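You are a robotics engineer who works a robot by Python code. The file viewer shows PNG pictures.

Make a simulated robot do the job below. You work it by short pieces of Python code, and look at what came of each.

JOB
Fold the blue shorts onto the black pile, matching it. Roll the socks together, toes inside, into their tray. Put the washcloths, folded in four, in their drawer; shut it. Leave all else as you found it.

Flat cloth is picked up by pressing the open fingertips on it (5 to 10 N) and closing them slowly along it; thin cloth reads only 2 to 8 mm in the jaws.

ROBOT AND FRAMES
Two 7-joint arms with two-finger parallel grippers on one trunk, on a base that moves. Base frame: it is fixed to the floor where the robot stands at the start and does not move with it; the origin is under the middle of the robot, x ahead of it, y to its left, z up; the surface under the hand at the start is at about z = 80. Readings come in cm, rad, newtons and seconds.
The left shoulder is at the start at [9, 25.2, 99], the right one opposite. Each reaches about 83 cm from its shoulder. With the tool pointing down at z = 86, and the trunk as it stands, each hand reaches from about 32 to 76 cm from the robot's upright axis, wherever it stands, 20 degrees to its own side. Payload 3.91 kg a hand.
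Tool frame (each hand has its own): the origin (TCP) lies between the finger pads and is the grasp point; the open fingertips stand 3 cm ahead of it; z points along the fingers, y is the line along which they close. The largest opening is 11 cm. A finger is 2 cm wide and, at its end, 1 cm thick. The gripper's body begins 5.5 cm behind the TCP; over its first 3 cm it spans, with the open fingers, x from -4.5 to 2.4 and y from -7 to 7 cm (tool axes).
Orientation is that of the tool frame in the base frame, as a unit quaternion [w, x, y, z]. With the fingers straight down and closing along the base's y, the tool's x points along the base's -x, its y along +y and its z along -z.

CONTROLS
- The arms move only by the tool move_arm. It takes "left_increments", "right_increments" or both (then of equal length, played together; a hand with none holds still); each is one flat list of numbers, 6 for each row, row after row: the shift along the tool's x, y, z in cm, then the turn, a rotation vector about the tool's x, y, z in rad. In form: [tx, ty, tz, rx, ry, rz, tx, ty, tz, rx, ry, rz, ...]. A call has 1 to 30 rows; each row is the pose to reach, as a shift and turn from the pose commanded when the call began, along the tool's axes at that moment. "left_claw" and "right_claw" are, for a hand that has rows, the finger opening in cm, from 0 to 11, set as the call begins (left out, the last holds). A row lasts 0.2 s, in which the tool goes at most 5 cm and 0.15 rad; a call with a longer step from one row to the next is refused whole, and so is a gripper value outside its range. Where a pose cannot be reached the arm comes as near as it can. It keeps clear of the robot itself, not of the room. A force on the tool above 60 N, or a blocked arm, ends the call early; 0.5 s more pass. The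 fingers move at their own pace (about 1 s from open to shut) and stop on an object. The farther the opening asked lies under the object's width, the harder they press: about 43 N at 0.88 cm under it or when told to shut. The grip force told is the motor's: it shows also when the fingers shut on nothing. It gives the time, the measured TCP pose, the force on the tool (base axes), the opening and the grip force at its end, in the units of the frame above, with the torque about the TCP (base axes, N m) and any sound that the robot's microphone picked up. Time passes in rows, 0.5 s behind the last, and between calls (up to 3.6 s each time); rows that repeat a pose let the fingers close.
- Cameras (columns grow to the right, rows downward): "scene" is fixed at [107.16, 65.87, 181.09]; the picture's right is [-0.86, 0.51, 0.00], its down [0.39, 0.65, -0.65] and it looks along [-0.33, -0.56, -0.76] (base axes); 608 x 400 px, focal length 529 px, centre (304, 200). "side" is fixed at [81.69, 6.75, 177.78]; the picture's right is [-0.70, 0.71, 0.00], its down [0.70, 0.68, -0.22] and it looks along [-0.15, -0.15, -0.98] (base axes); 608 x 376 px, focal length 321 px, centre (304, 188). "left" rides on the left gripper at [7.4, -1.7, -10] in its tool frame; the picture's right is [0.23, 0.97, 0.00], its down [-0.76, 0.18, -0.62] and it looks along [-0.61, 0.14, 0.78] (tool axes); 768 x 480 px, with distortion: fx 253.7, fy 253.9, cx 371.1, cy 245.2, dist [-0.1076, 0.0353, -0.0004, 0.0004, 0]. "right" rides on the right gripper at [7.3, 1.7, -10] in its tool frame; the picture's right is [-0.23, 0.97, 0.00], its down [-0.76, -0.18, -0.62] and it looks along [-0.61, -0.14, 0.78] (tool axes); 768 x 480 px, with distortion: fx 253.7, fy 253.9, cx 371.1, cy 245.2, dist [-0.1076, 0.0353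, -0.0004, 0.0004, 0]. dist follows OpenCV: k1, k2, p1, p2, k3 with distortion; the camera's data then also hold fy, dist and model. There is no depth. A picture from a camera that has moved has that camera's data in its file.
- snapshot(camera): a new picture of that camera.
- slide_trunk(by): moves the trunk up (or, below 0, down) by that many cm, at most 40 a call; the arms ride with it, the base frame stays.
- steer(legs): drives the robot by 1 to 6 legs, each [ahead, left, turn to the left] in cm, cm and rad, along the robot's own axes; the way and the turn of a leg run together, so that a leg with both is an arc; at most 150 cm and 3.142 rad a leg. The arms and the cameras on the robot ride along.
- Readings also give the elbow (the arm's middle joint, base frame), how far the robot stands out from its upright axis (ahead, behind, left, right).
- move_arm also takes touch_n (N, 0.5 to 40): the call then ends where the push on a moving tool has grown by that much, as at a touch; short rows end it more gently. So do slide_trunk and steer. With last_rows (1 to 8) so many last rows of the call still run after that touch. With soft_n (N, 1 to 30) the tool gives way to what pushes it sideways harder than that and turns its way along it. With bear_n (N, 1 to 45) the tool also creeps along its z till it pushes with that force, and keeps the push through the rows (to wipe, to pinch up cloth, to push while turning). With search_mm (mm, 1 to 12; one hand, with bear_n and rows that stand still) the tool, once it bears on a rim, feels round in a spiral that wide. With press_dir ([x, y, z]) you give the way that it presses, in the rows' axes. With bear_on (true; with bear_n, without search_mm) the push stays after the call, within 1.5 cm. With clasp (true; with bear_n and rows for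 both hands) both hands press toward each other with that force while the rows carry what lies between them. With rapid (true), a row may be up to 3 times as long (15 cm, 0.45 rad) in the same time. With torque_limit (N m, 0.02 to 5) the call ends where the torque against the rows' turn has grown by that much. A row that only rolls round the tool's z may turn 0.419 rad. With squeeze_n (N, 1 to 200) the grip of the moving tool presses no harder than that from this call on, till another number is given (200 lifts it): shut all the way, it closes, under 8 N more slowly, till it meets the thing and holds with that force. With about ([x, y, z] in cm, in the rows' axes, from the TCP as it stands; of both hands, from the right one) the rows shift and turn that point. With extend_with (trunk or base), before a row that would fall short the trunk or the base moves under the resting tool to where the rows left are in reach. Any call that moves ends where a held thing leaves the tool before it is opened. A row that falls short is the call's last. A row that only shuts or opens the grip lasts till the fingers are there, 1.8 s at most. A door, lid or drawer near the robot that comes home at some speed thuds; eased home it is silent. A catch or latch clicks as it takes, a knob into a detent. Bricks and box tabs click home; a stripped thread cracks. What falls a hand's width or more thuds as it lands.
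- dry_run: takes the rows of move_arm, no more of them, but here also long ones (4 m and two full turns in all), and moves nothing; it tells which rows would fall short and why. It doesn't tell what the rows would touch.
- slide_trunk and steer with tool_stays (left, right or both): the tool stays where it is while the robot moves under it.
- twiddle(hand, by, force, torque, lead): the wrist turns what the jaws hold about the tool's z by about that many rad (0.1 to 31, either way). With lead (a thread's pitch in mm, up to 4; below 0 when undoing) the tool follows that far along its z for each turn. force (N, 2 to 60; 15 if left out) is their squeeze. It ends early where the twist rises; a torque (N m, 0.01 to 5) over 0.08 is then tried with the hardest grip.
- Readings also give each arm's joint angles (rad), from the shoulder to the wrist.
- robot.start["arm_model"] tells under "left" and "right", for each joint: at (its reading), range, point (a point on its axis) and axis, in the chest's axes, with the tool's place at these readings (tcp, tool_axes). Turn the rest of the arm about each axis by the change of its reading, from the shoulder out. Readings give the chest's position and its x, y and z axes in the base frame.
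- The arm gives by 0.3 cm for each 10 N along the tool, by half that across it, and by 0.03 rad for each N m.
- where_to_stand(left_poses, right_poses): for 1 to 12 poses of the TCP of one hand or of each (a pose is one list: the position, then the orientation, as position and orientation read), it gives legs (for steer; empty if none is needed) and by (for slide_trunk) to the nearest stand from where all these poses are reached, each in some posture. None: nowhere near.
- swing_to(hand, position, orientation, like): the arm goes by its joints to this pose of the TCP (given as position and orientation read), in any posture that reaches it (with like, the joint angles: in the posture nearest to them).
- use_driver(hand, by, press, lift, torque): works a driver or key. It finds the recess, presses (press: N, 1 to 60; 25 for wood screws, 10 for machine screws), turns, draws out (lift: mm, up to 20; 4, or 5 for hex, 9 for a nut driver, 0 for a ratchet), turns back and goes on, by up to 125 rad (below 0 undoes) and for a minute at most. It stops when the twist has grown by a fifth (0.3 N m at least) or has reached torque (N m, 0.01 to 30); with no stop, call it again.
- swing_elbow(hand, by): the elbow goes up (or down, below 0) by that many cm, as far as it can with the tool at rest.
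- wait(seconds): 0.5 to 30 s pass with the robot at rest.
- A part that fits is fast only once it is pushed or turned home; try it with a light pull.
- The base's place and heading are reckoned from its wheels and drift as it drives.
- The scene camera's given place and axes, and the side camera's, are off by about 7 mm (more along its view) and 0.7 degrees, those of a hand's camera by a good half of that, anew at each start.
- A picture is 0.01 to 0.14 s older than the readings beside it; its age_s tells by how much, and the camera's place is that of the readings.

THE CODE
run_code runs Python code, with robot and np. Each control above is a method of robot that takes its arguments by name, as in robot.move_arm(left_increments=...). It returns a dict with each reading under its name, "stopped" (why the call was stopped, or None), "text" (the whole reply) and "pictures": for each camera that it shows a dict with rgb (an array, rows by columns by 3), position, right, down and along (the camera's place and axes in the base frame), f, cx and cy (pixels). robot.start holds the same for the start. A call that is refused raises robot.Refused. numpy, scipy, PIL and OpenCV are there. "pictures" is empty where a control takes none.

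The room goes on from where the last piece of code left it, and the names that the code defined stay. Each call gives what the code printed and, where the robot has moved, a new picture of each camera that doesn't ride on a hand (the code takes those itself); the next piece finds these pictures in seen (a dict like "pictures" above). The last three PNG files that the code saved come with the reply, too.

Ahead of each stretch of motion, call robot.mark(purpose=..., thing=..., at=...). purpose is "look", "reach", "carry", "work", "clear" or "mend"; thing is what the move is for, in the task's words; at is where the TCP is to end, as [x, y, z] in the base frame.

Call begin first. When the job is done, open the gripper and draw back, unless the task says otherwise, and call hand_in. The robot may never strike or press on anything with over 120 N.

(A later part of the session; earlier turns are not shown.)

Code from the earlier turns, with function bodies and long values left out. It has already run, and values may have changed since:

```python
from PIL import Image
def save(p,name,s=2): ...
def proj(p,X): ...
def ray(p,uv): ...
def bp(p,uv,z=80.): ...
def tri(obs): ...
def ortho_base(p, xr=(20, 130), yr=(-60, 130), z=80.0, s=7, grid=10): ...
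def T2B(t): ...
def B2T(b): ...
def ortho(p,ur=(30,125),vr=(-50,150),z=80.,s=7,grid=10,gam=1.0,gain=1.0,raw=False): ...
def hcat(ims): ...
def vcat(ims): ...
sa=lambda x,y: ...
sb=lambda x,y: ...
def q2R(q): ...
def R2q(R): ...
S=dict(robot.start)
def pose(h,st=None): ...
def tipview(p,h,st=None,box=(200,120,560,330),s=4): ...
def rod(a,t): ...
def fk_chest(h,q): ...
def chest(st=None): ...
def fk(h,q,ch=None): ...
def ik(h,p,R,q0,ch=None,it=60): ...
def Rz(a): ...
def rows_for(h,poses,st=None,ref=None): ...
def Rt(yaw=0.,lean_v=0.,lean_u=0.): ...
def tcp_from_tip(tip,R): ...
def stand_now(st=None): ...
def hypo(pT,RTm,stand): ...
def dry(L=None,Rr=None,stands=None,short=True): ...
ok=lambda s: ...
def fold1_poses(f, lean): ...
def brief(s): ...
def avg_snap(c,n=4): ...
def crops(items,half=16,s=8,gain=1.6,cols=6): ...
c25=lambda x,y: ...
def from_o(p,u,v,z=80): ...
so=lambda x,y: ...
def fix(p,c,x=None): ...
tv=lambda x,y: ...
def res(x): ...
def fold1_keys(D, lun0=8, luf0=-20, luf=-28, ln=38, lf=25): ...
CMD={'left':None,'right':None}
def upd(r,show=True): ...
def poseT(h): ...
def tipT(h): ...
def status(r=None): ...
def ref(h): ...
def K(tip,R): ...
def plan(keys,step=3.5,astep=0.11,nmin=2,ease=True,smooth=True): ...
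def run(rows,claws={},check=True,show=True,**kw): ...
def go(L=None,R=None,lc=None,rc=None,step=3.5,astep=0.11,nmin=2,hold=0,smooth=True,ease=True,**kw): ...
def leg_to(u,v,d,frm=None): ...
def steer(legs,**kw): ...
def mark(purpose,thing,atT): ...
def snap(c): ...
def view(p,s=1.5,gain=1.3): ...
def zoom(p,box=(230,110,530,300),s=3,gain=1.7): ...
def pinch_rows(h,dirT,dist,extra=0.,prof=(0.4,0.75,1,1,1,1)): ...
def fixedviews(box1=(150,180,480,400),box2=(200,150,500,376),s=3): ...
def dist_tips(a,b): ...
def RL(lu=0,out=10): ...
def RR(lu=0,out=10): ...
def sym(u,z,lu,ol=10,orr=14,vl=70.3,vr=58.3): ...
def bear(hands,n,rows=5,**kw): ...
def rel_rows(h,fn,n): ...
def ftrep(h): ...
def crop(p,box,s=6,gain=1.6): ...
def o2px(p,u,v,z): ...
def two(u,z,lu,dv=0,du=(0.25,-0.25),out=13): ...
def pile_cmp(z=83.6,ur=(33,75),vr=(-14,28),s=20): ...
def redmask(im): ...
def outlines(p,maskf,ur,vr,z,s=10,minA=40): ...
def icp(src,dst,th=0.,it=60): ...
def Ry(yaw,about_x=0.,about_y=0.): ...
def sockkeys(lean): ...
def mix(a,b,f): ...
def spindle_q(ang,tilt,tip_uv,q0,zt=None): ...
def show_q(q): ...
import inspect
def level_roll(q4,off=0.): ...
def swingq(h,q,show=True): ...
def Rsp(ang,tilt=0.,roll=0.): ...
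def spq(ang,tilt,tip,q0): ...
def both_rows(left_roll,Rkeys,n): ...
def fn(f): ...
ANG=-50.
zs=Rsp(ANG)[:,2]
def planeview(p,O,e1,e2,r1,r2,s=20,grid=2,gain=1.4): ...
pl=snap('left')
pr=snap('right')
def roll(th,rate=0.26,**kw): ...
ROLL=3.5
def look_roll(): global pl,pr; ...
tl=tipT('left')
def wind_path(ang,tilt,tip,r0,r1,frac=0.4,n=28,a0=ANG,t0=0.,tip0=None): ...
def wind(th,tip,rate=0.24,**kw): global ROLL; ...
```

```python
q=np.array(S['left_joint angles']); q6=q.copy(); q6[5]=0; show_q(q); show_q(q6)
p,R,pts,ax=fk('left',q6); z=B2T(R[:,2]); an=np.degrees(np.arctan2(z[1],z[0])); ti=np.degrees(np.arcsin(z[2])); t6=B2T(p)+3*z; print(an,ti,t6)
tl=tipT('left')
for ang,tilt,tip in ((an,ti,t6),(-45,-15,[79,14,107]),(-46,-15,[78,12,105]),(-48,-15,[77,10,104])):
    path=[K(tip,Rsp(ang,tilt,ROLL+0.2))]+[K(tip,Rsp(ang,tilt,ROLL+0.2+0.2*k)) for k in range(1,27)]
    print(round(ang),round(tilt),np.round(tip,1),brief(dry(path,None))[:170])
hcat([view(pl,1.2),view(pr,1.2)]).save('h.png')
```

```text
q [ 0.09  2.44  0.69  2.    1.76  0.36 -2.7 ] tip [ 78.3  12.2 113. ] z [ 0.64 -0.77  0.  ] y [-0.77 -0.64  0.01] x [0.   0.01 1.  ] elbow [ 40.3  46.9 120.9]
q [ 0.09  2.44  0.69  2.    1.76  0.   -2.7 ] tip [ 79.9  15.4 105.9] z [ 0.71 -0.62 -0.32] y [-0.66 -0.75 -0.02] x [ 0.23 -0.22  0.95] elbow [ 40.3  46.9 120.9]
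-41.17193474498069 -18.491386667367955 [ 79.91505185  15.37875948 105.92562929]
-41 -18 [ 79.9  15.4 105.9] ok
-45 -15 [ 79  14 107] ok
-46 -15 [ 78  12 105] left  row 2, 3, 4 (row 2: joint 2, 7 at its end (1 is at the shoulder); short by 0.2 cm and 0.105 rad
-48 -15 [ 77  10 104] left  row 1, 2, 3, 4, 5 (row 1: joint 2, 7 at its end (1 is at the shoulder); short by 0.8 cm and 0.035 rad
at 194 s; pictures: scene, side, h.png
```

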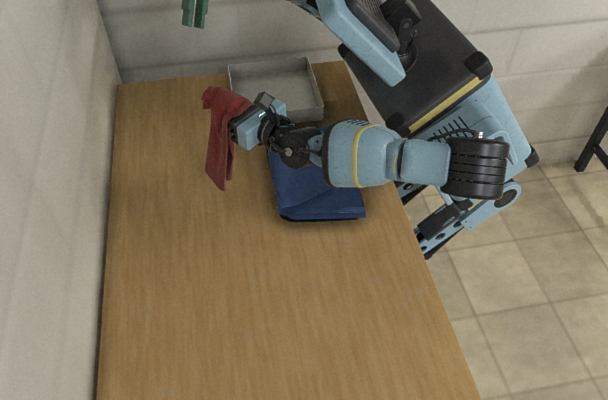

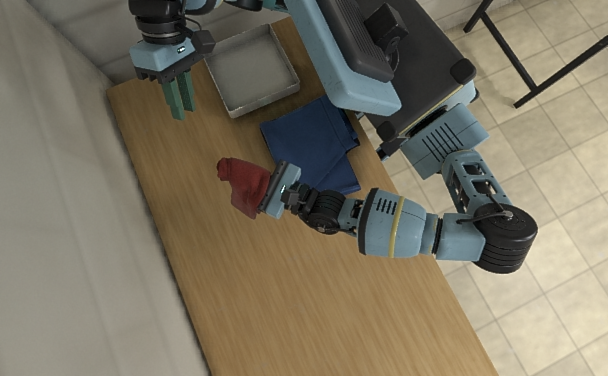

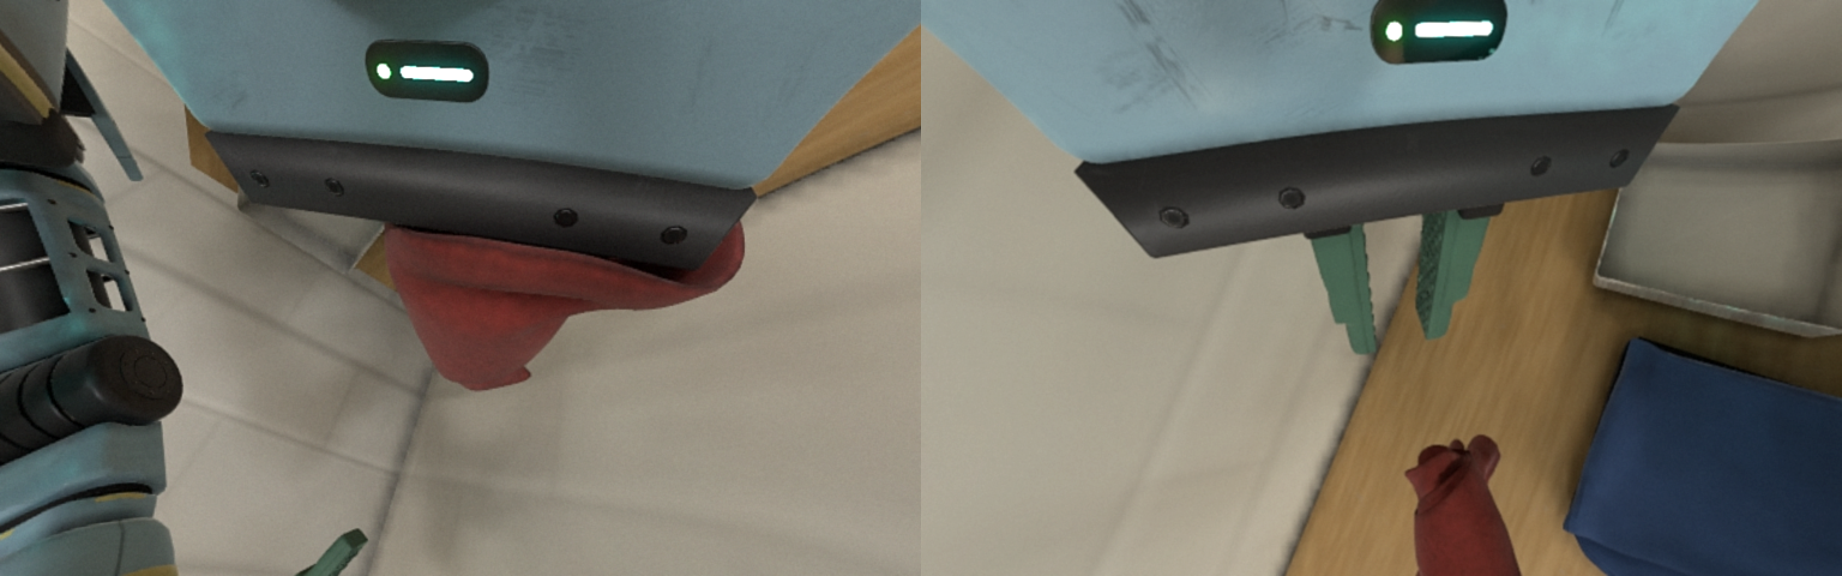

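```python
T6=np.array([79.9,15.2,106.]); AN6,TI6=-41.5,-18.5
mark('work','roll the socks up from the toes',T6-3*Rsp(AN6,TI6)[:,2])
keys=[K(T6,Rsp(AN6,TI6,ROLL+0.15)),K(T6,Rsp(AN6,TI6,ROLL+1.2))]
go(L=keys,step=2.5,astep=0.13); ROLL+=1.2
look_roll()
```

```text
t 197.3 stopped: None stand [21.1 -1.2  7.4] chest z 100.43
  left tip [ 79.88  15.31 105.99] zdir [ 0.71 -0.63 -0.32] open 0.44 grip 13.6 F [-0.3  0.1 -0.1] q [ 0.09  2.44  0.69  2.    0.87  0.01 -2.98]
  right tip [ 81.19   2.87 124.12] zdir [ 0.27  0.49 -0.83] open 2.23 grip 0.2 F [0.9 1.6 0. ] q [ 2.85  0.11 -1.17  0.68 -1.34  1.77 -1.4 ]
  * left joints allow a turn about the tool's z of [3.665, -6.283]
at 197 s; pictures: scene, side, f.png, h.png
```

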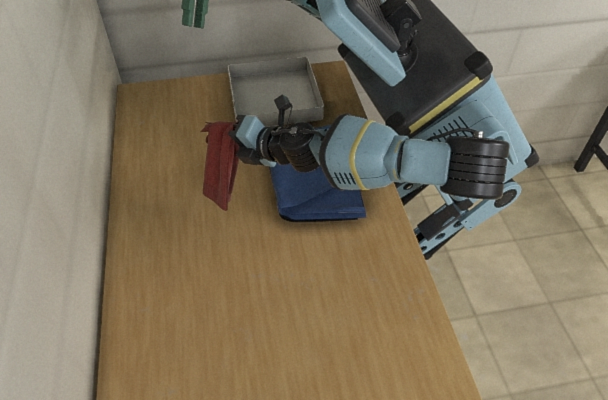

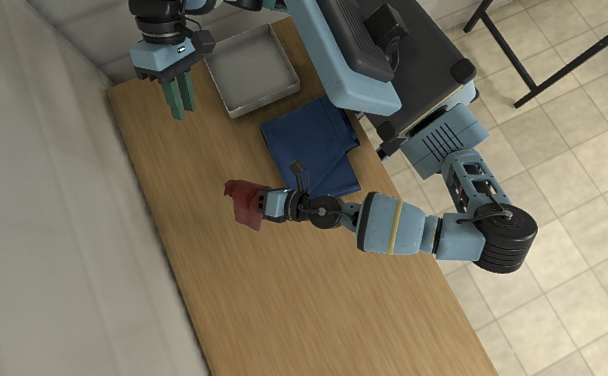

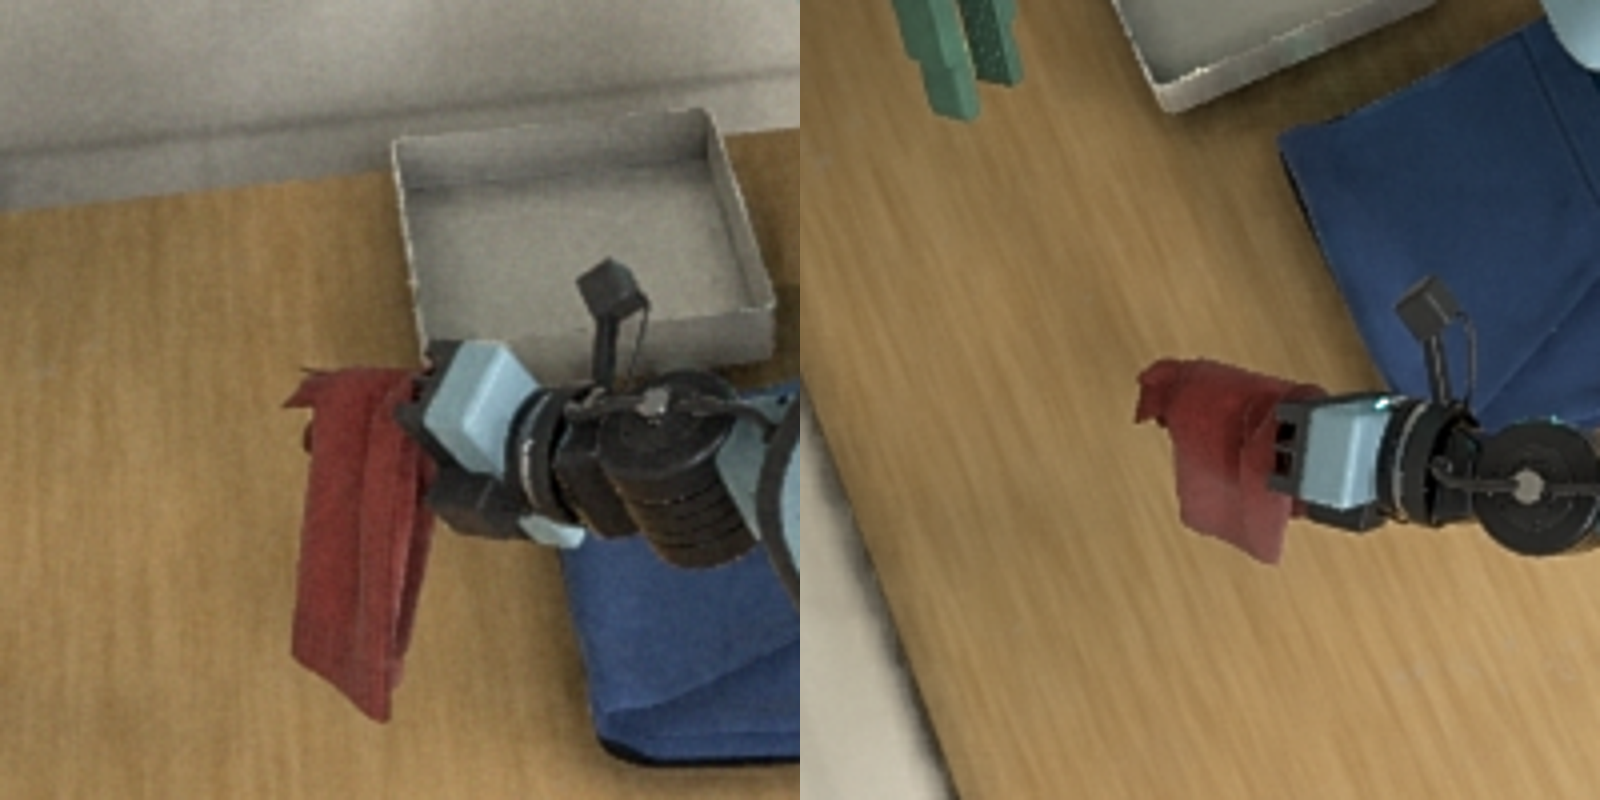

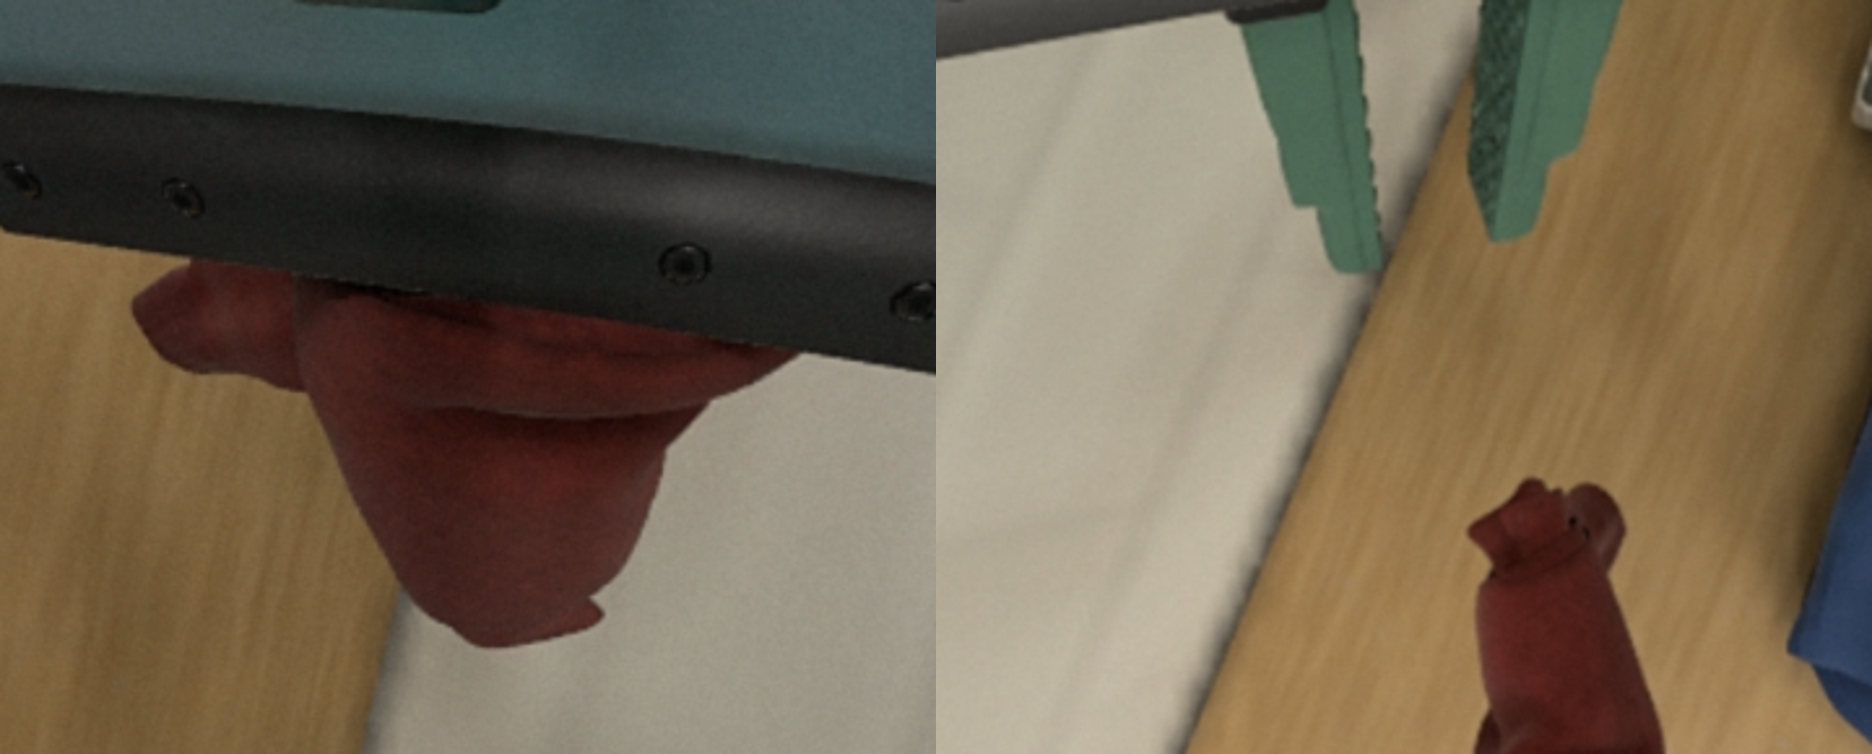

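```python
roll(2.0); ROLL+=2.0; look_roll()
```

```text
t 199.5 stopped: None stand [21.1 -1.2  7.4] chest z 100.43
  left tip [ 79.9   15.27 105.95] zdir [ 0.71 -0.62 -0.32] open 0.44 grip 13.9 F [-0.3  0.2 -0.2] q [ 0.09  2.44  0.69  2.   -1.09  0.   -3.02]
  right tip [ 81.2    2.87 124.11] zdir [ 0.27  0.49 -0.83] open 2.23 grip 0.0 F [0.8 1.1 0. ] q [ 2.85  0.11 -1.17  0.68 -1.34  1.77 -1.4 ]
  * left joints allow a turn about the tool's z of [1.745, -6.283]
at 200 s; pictures: scene, side, f.png, h.png
```

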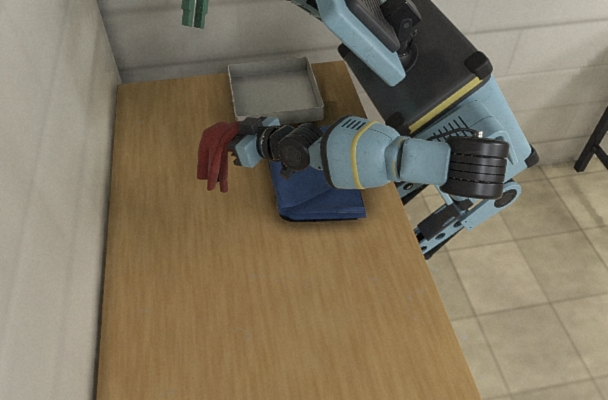

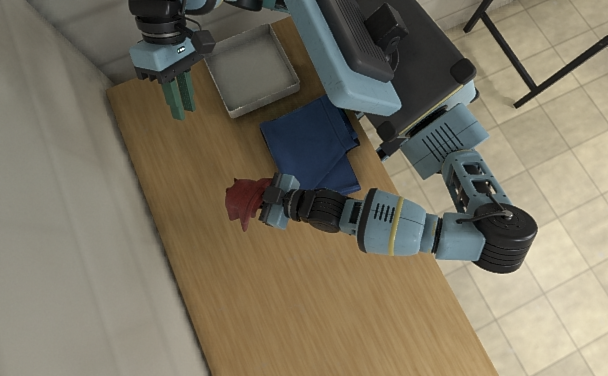

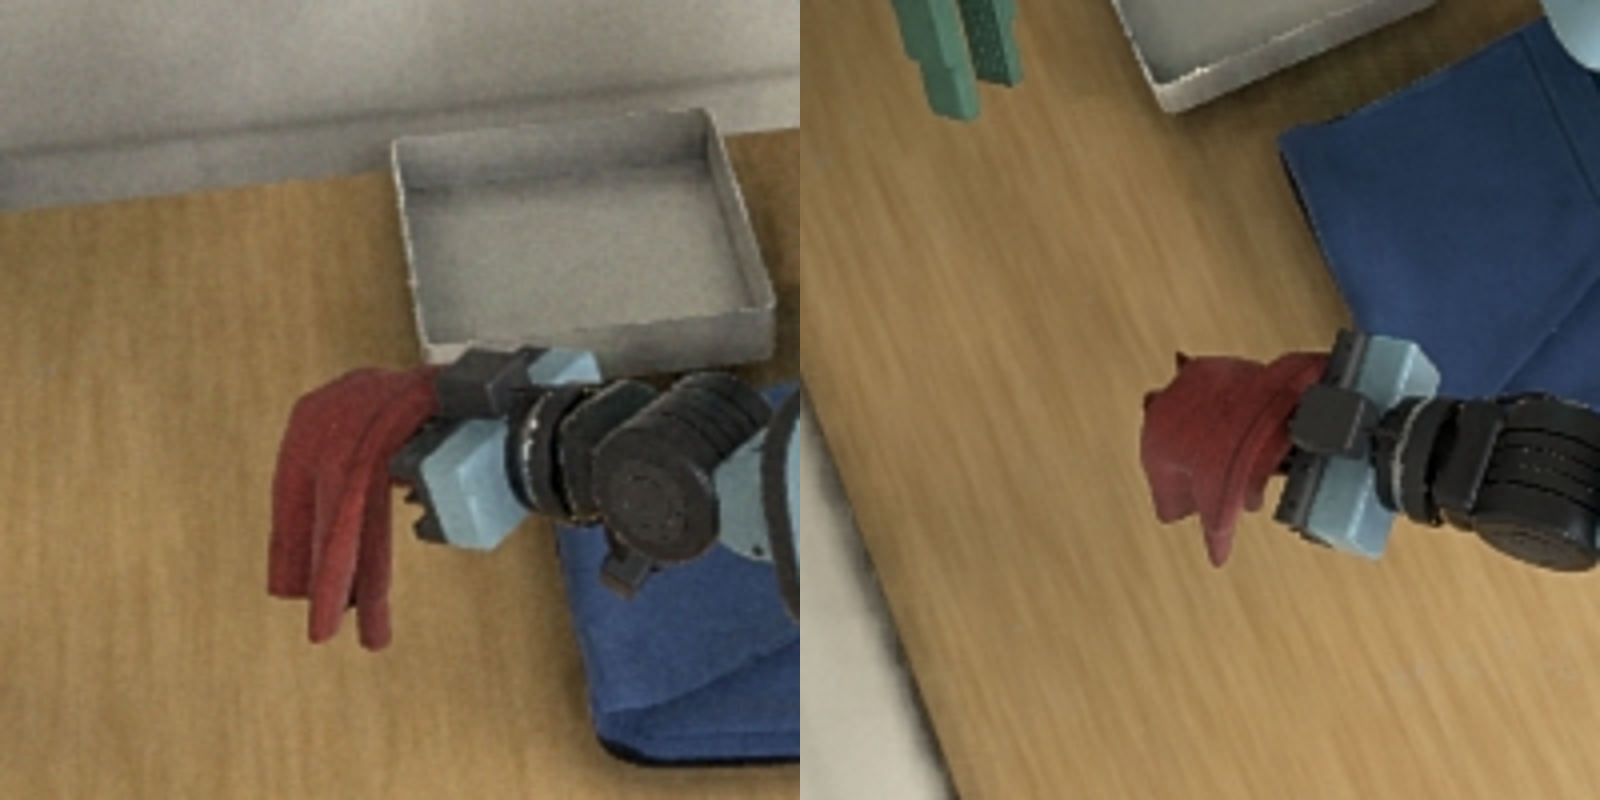

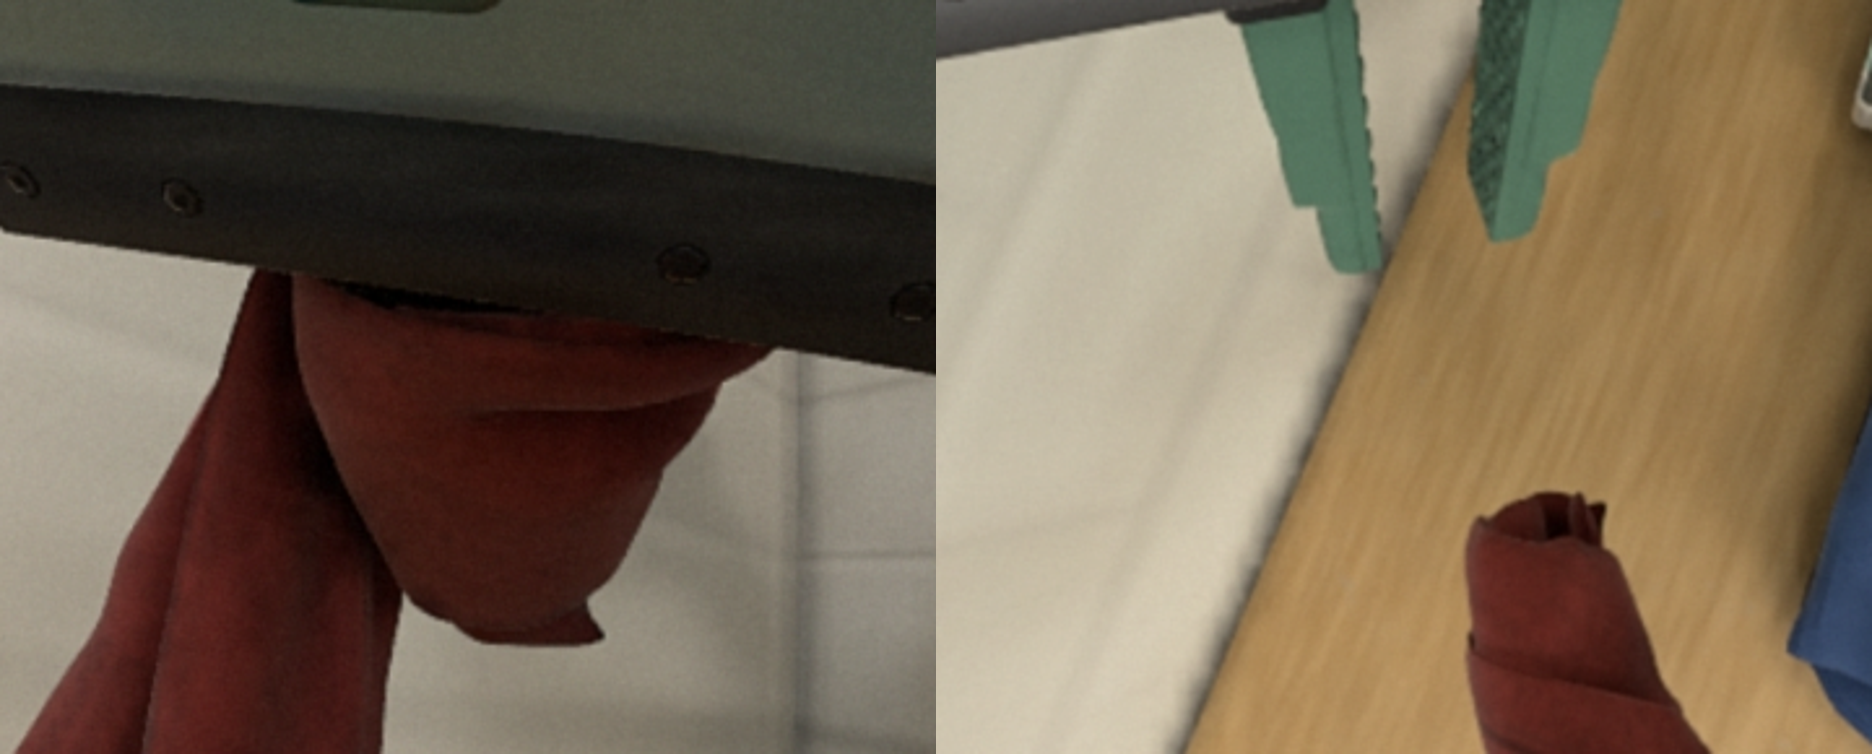

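```python
a=fix(avg_snap('scene',8),'scene'); b=fix(avg_snap('side',8),'side')
def cr(p,bx,s,g=1.6): return Image.fromarray(np.clip(p['rgb'][bx[1]:bx[3],bx[0]:bx[2]]*g,0,255).astype(np.uint8)).resize((int((bx[2]-bx[0])*s),int((bx[3]-bx[1])*s)),Image.BICUBIC)
hcat([cr(a,(180,105,280,205),8),cr(b,(205,155,305,255),8)]).save('f.png')
hcat([view(pl,1.2,2.0),view(pr,1.2)]).save('h.png')
for ang,tilt,tip in ((-47,0,[80,13,106]),(-47,8,[80,13,106]),(-47,8,[81,12,108]),(-50,5,[80,10,104]),(-45,0,[81,14,103])):
    path=wind_path(ang,tilt,tip,ROLL,ROLL+1.9,frac=0.4,n=19,a0=AN6,t0=TI6,tip0=T6)
    print(round(ang),round(tilt),np.round(tip,1),brief(dry(path,None))[:190])
```

```text
-47 0 [ 80  13 106] left  row 14, 15, 16, 17, 18, 19 (row 14: joint 5, 7 at its end (1 is at the shoulder); short by 0.1 cm and 0.087 rad
-47 8 [ 80  13 106] left  row 12, 13, 14, 15, 16, 17, 18, 19 (row 12: joint 5, 7 at its end (1 is at the shoulder); short by 0.1 cm and 0.105 rad
-47 8 [ 81  12 108] left  row 13, 14, 15, 16, 17, 18, 19 (row 13: joint 5, 7 at its end (1 is at the shoulder); short by 0.2 cm and 0.14 rad
-50 5 [ 80  10 104] left  row 12, 13, 14, 15, 16, 17, 18, 19 (row 12: joint 5, 7 at its end (1 is at the shoulder); short by 0.1 cm and 0.087 rad
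-45 0 [ 81  14 103] left  row 13, 14, 15, 16, 17, 18, 19 (row 13: joint 5, 7 at its end (1 is at the shoulder); short by 0.1 cm and 0.087 rad
at 206 s; pictures: scene, side, f.png, h.png
```

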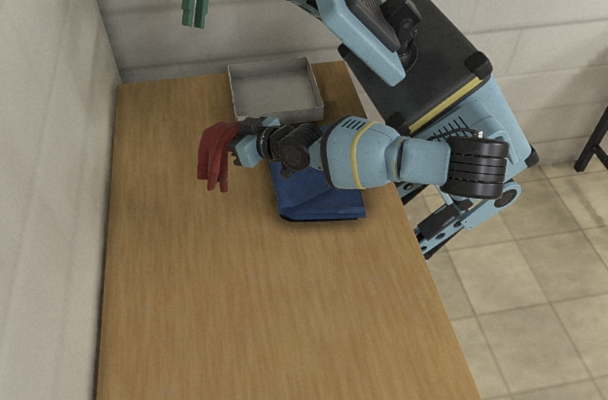

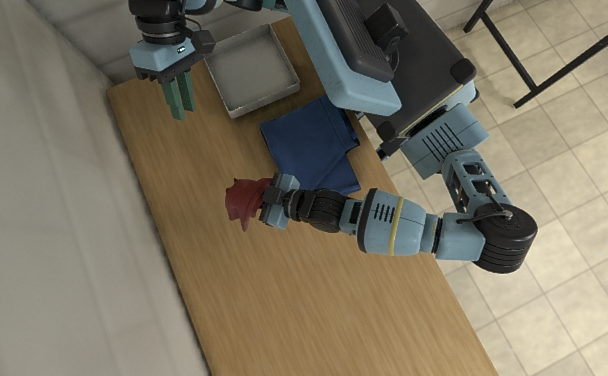

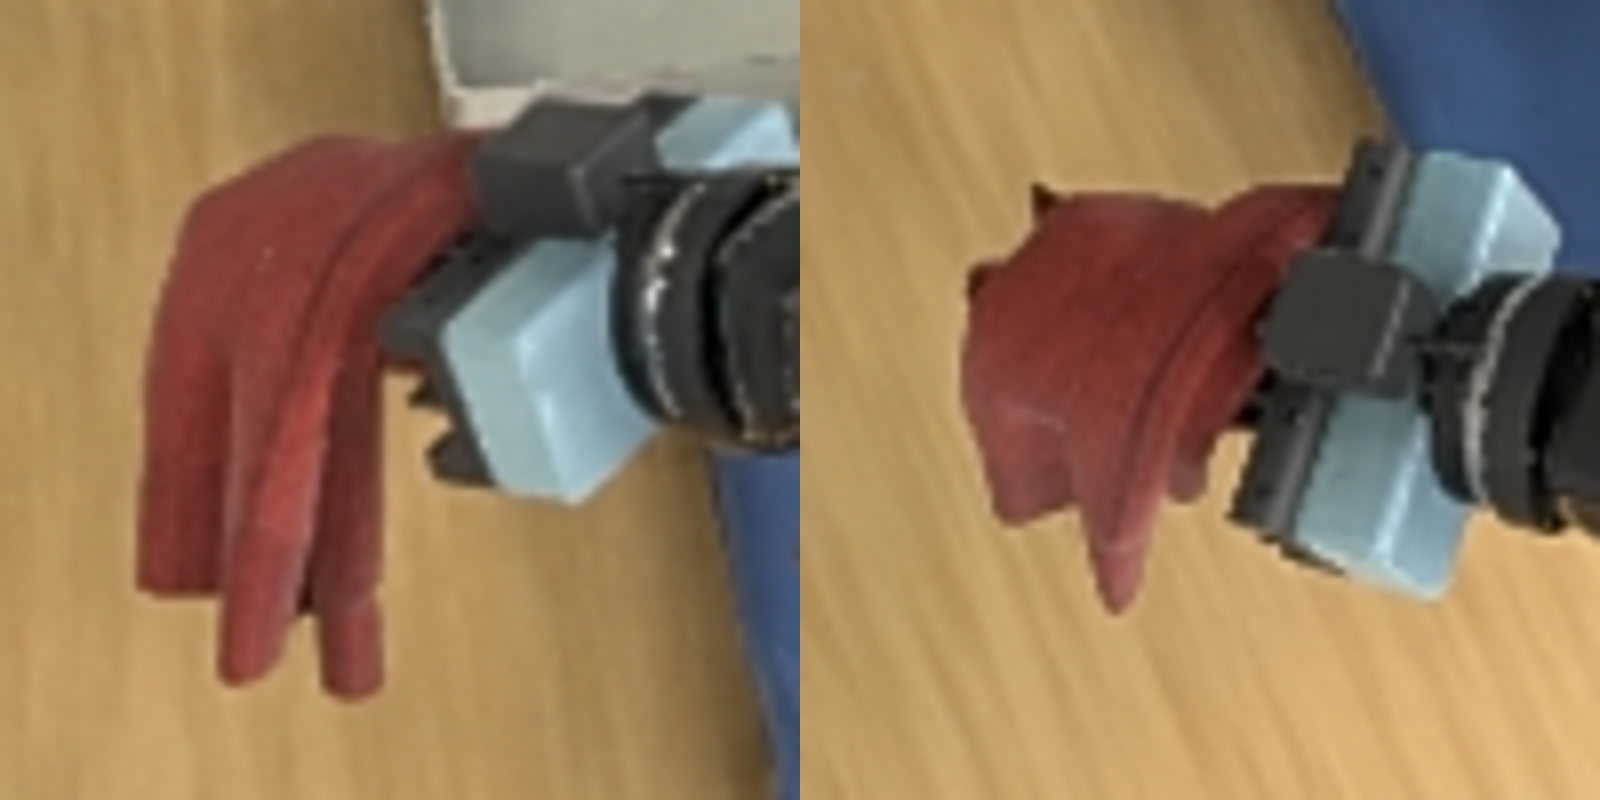

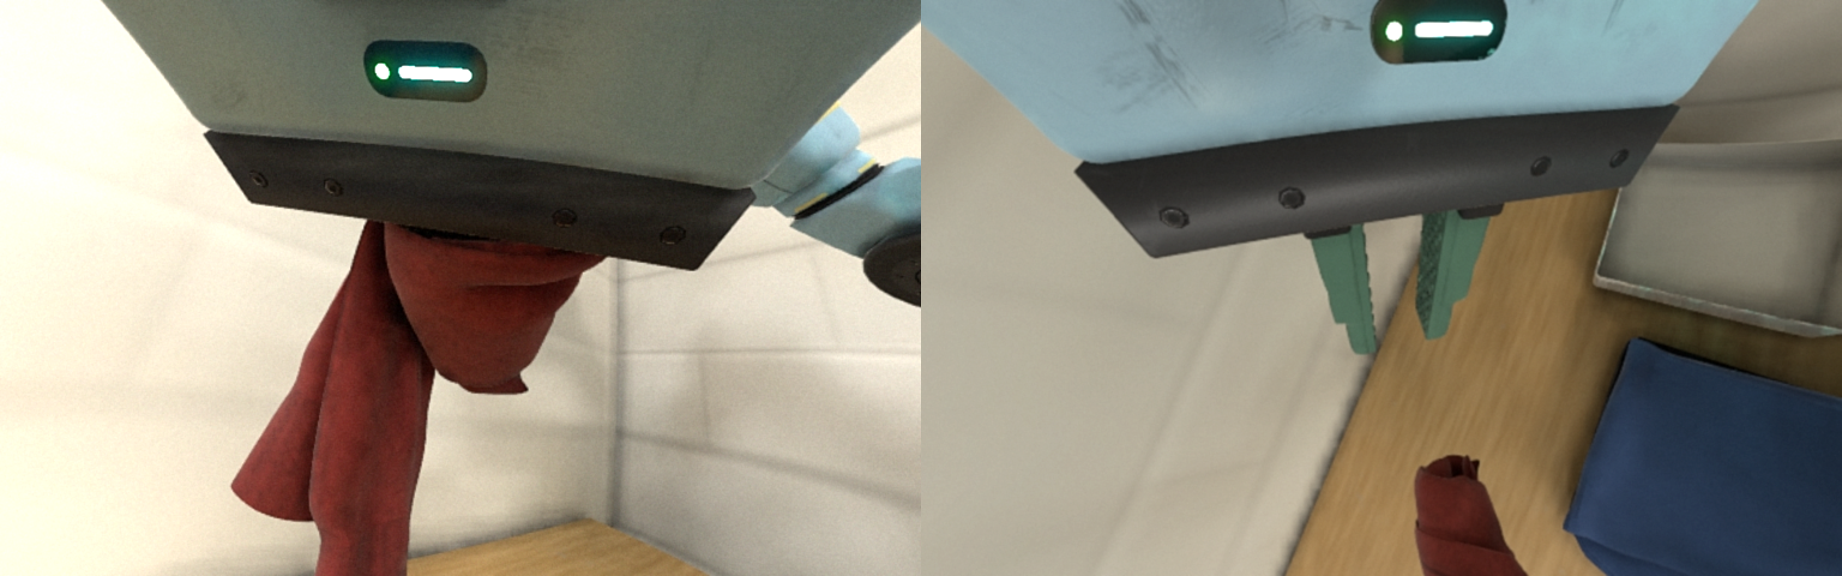

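```python
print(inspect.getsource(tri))
for nm,pa,pb in (('A corner body side',(210.6,190),(244.4,231.3)),('B',(224,191.5),(253,217)),('A corner tip side',(197.5,178.7),(230,220))):
    r=tri([a,b],[pa,pb]); print(nm,r, B2T(r[0] if isinstance(r,tuple) else r))
for ang,tilt,tip in ((-43,0,[82,15,118]),(-43,-5,[82,15,114]),(-45,-8,[81,13,111]),(-45,0,[81,14,114]),(-45,-10,[80,13,108])):
    path=wind_path(ang,tilt,tip,ROLL,ROLL+1.9,frac=0.4,n=19,a0=AN6,t0=TI6,tip0=T6)
    print(round(ang),round(tilt),np.round(tip,1),brief(dry(path,None))[:190])
```

```text
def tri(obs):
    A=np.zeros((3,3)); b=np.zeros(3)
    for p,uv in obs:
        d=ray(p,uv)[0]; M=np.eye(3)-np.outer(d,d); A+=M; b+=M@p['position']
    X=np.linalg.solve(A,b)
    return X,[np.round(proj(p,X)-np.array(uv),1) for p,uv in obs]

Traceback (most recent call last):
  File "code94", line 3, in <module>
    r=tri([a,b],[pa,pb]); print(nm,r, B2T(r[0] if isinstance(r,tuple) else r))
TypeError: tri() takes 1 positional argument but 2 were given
at 206 s; pictures: none, as the robot has not moved
```

```python
for nm,pa,pb in (('A corner body side',(210.6,190),(244.4,231.3)),('B',(224,191.5),(253,217)),('A corner tip side',(197.5,178.7),(230,220))):
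    r=tri([(a,pa),(b,pb)]); X=B2T(r[0]); print(nm,X.round(1),r[1],'rel',(poseT('left')[1].T@(X-tipT('left'))).round(1))
for ang,tilt,tip in ((-43,0,[82,15,118]),(-43,-5,[82,15,114]),(-45,-8,[81,13,111]),(-45,0,[81,14,114]),(-45,-10,[80,13,108])):
    path=wind_path(ang,tilt,tip,ROLL,ROLL+1.9,frac=0.4,n=19,a0=AN6,t0=TI6,tip0=T6)
    print(round(ang),round(tilt),np.round(tip,1),brief(dry(path,None))[:190])
```

```text
A corner body side [83.  22.5 98.6] [array([-1.2, -0. ]), array([ 0.9, -0.3])] rel [8.2 7.  0.1]
B [80.2 19.3 94. ] [array([-0.2,  0. ]), array([ 0.2, -0.1])] rel [12.2  2.6  1.5]
A corner tip side [85.3 18.3 98. ] [array([-0.3, -0. ]), array([ 0.3, -0.1])] rel [7.2 5.4 4.5]
-43 0 [ 82  15 118] left  row 18, 19 (row 18: joint 5, 7 at its end (1 is at the shoulder); short by 0.3 cm and 0.122 rad
-43 -5 [ 82  15 114] left  row 18, 19 (row 18: joint 5, 7 at its end (1 is at the shoulder); short by 0.3 cm and 0.122 rad
-45 -8 [ 81  13 111] left  row 18, 19 (row 18: joint 5, 7 at its end (1 is at the shoulder); short by 0.2 cm and 0.14 rad
-45 0 [ 81  14 114] left  row 17, 18, 19 (row 17: joint 5, 7 at its end (1 is at the shoulder); short by 0.2 cm and 0.14 rad
-45 -10 [ 80  13 108] left  row 17, 18, 19 (row 17: joint 5, 7 at its end (1 is at the shoulder); short by 0.1 cm and 0.087 rad
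at 206 s; pictures: scene, side
```

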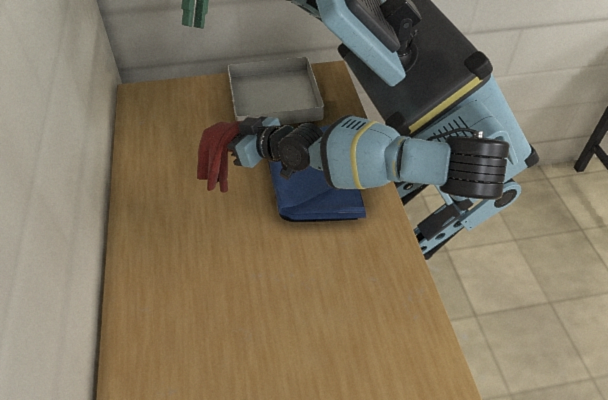

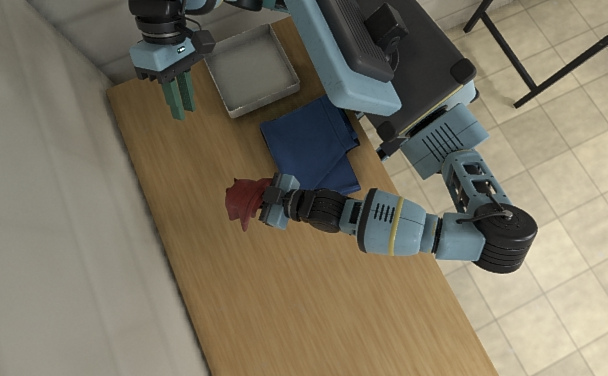

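```python
T7=np.array([81.2,13.4,111.]); AN7,TI7=-44.5,-7.
keys=[K(T6+(T7-T6)*0.85,Rsp(AN7+0.4,TI7-1.5,ROLL+0.45)),K(T7,Rsp(AN7,TI7,ROLL+1.62))]
print(brief(dry(keys,None)))
mark('work','roll the socks up to the cuffs',T7-3*Rsp(AN7,TI7)[:,2])
go(L=keys,step=2.5,astep=0.135); ROLL+=1.62
a=fix(avg_snap('scene',4),'scene'); b=fix(avg_snap('side',4),'side'); pl=snap('left'); pr=snap('right')
hcat([cr(a,(170,75,270,175),8),cr(b,(195,145,295,245),8)]).save('f.png')
hcat([view(pl,1.2,1.6),view(pr,1.2)]).save('h.png')
```

```text
ok
t 210.2 stopped: None stand [21.1 -1.2  7.4] chest z 100.45
  left tip [ 81.21  13.46 111.  ] zdir [ 0.7  -0.7  -0.12] open 0.44 grip 14.0 F [-0.4  0.2 -0.2] q [-0.14  2.34  1.    1.93 -2.85  0.03 -3.02]
  right tip [ 81.21   2.88 124.11] zdir [ 0.27  0.49 -0.83] open 2.23 grip 0.1 F [0.6 1.7 0.1] q [ 2.85  0.12 -1.17  0.68 -1.34  1.76 -1.4 ]
  * left joints allow a turn about the tool's z of [0.0, -6.283]
at 211 s; pictures: scene, side, f.png, h.png
```

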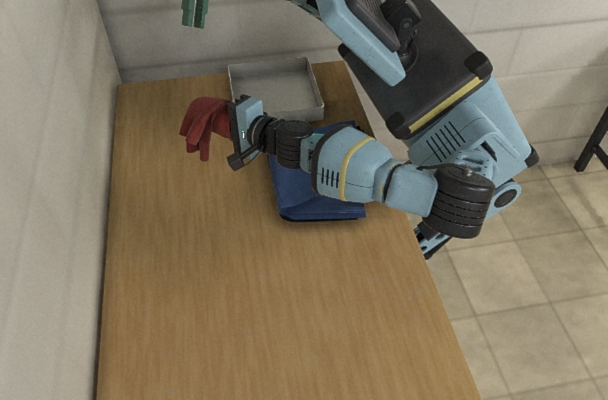

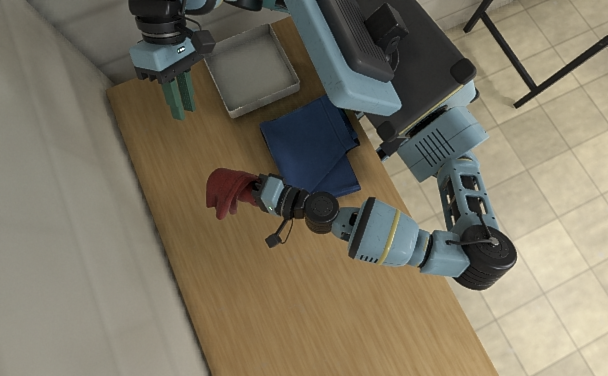

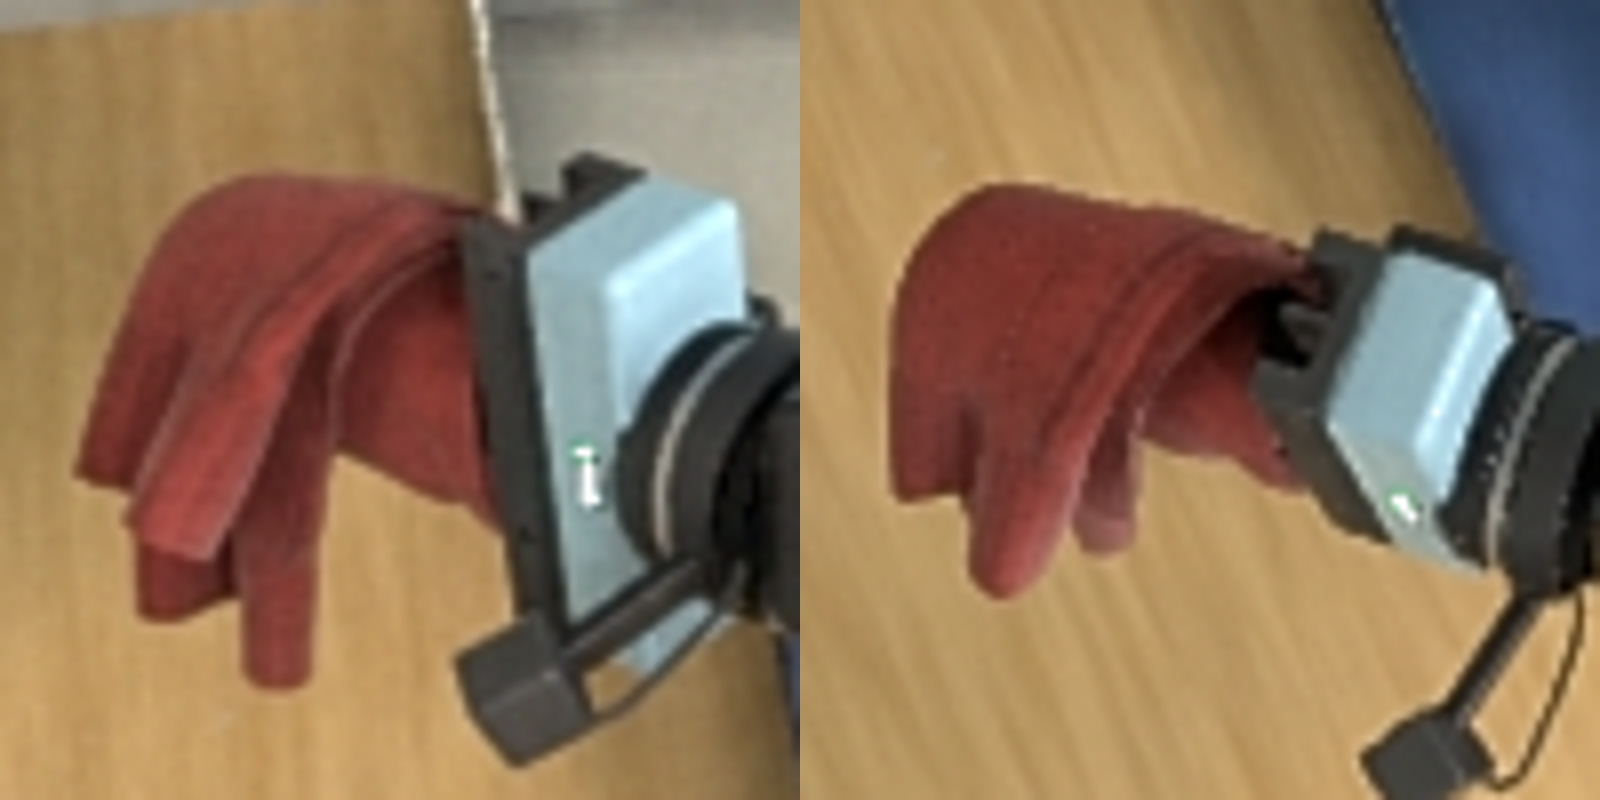

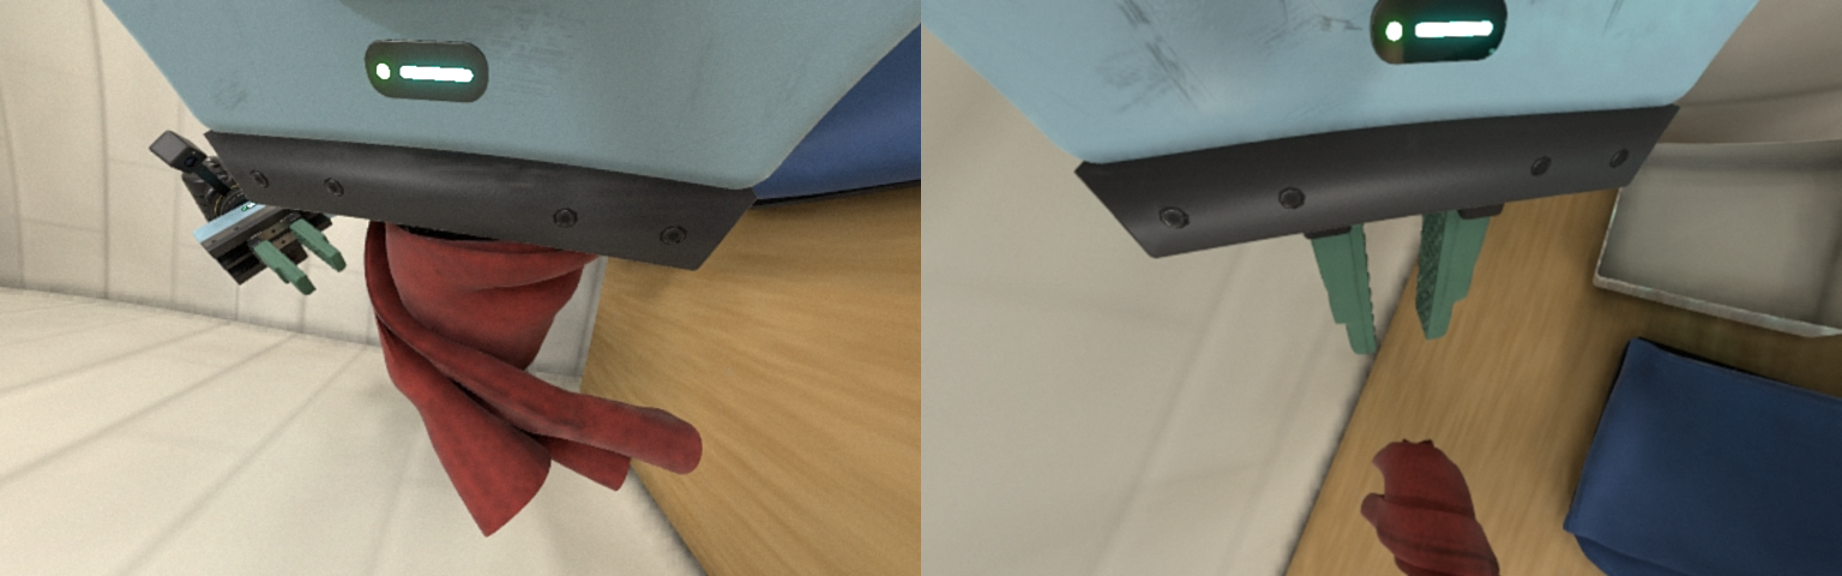

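```python
Rs=Rsp(AN7,TI7); ax_s=Rs[:,2]; up_s=Rs[:,0]; far_s=-Rs[:,1]; tl=tipT('left')
def rel(X): d=X-tl; return np.array([d@ax_s,d@far_s,d@up_s]).round(1)
def plpx(x,y): return (767-x/1.2,479-y/1.2)
def prpx(x,y): return (767-(x-921)/1.2,479-y/1.2)
for nm,obs in (('A tipside corner',[(a,(179.5,134)),(b,(206.5,207.5))]),('A pleat',[(a,(193,143.5)),(b,(219.5,219.5))]),('B narrow',[(a,(204.5,160.5)),(b,(233,213.5)),(pl,plpx(697,447))]),('B corner',[(a,(188,151.5)),(pl,plpx(620,488))]),('A pleat2',[(a,(193,143.5)),(pl,plpx(487,533))])):
    X,e=tri(obs); print(nm,rel(B2T(X)),e)
O=tl+[0.85,0.15,0]
hcat([planeview(b,O,ax_s,far_s,(-12,10),(-8,10),28),planeview(pr,tl+[1,0.45,0],ax_s,far_s,(-12,10),(-8,10),28),planeview(pl,tl,ax_s,up_s,(-12,10),(-10,8),28)]).save('o.png')
def Rgrab(phi,beta=0.):
    # tool z toward the axis from direction phi (0 top, + near side); beta: wrist toward the free end
    w=np.cos(np.radians(phi))*up_s-np.sin(np.radians(phi))*far_s
    y=np.cos(np.radians(phi))*far_s+np.sin(np.radians(phi))*up_s
    w=np.cos(np.radians(beta))*w+np.sin(np.radians(beta))*ax_s
    z=-w; return np.stack([np.cross(y,z),y,z],1)
for phi in (45,30,20,10,0):
    for beta in (0,15,30):
        Rg=Rgrab(phi,beta); cen=tl+1.5*ax_s
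        print(phi,beta,brief(dry(None,[K(cen-4*Rg[:,2],Rg),K(cen+2.5*Rg[:,2],Rg)]))[:120])
```

```text
A tipside corner [ 2.9  5.8 -1.8] [array([-0.6, -0.1]), array([ 0.5, -0.2])]
A pleat [-1.3  7.1 -1.7] [array([-3. , -0.2]), array([ 2.7, -0.8])]
B narrow [-0.7  4.6 -8.6] [array([-0.3,  0.7]), array([ 1. , -0.9]), array([ 3.3, -3.9])]
B corner [ 2.4  5.5 -6.7] [array([-0.1,  1. ]), array([3.7, 3.3])]
A pleat2 [-2.7  7.6 -1.1] [array([-0.2,  0.7]), array([2.4, 4.2])]
45 0 ok
45 15 ok
45 30 ok
30 0 ok
30 15 ok
30 30 ok
20 0 ok
20 15 right row 1 (row 1: the arm would meet the robot's body; short by 2.2 cm and 0.052 rad
20 30 right row 1, 2 (row 1: the arm is stretched; short by 4.3 cm and 0.175 rad
10 0 right row 1, 2 (row 1: the arm would meet the robot's body; short by 8.4 cm and 0.262 rad
10 15 right row 1, 2 (row 1: the arm is stretched; short by 8.6 cm and 0.314 rad
10 30 right row 1, 2 (row 1: the arm is stretched; short by 9.3 cm and 0.436 rad
0 0 right row 1, 2 (row 1: the arm is stretched; short by 11.3 cm and 0.471 rad
0 15 right row 1, 2 (row 1: the arm is stretched; short by 11.1 cm and 0.506 rad
0 30 right row 1, 2 (row 1: the arm is stretched; short by 11.1 cm and 0.576 rad
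at 211 s; pictures: scene, side, o.png
```

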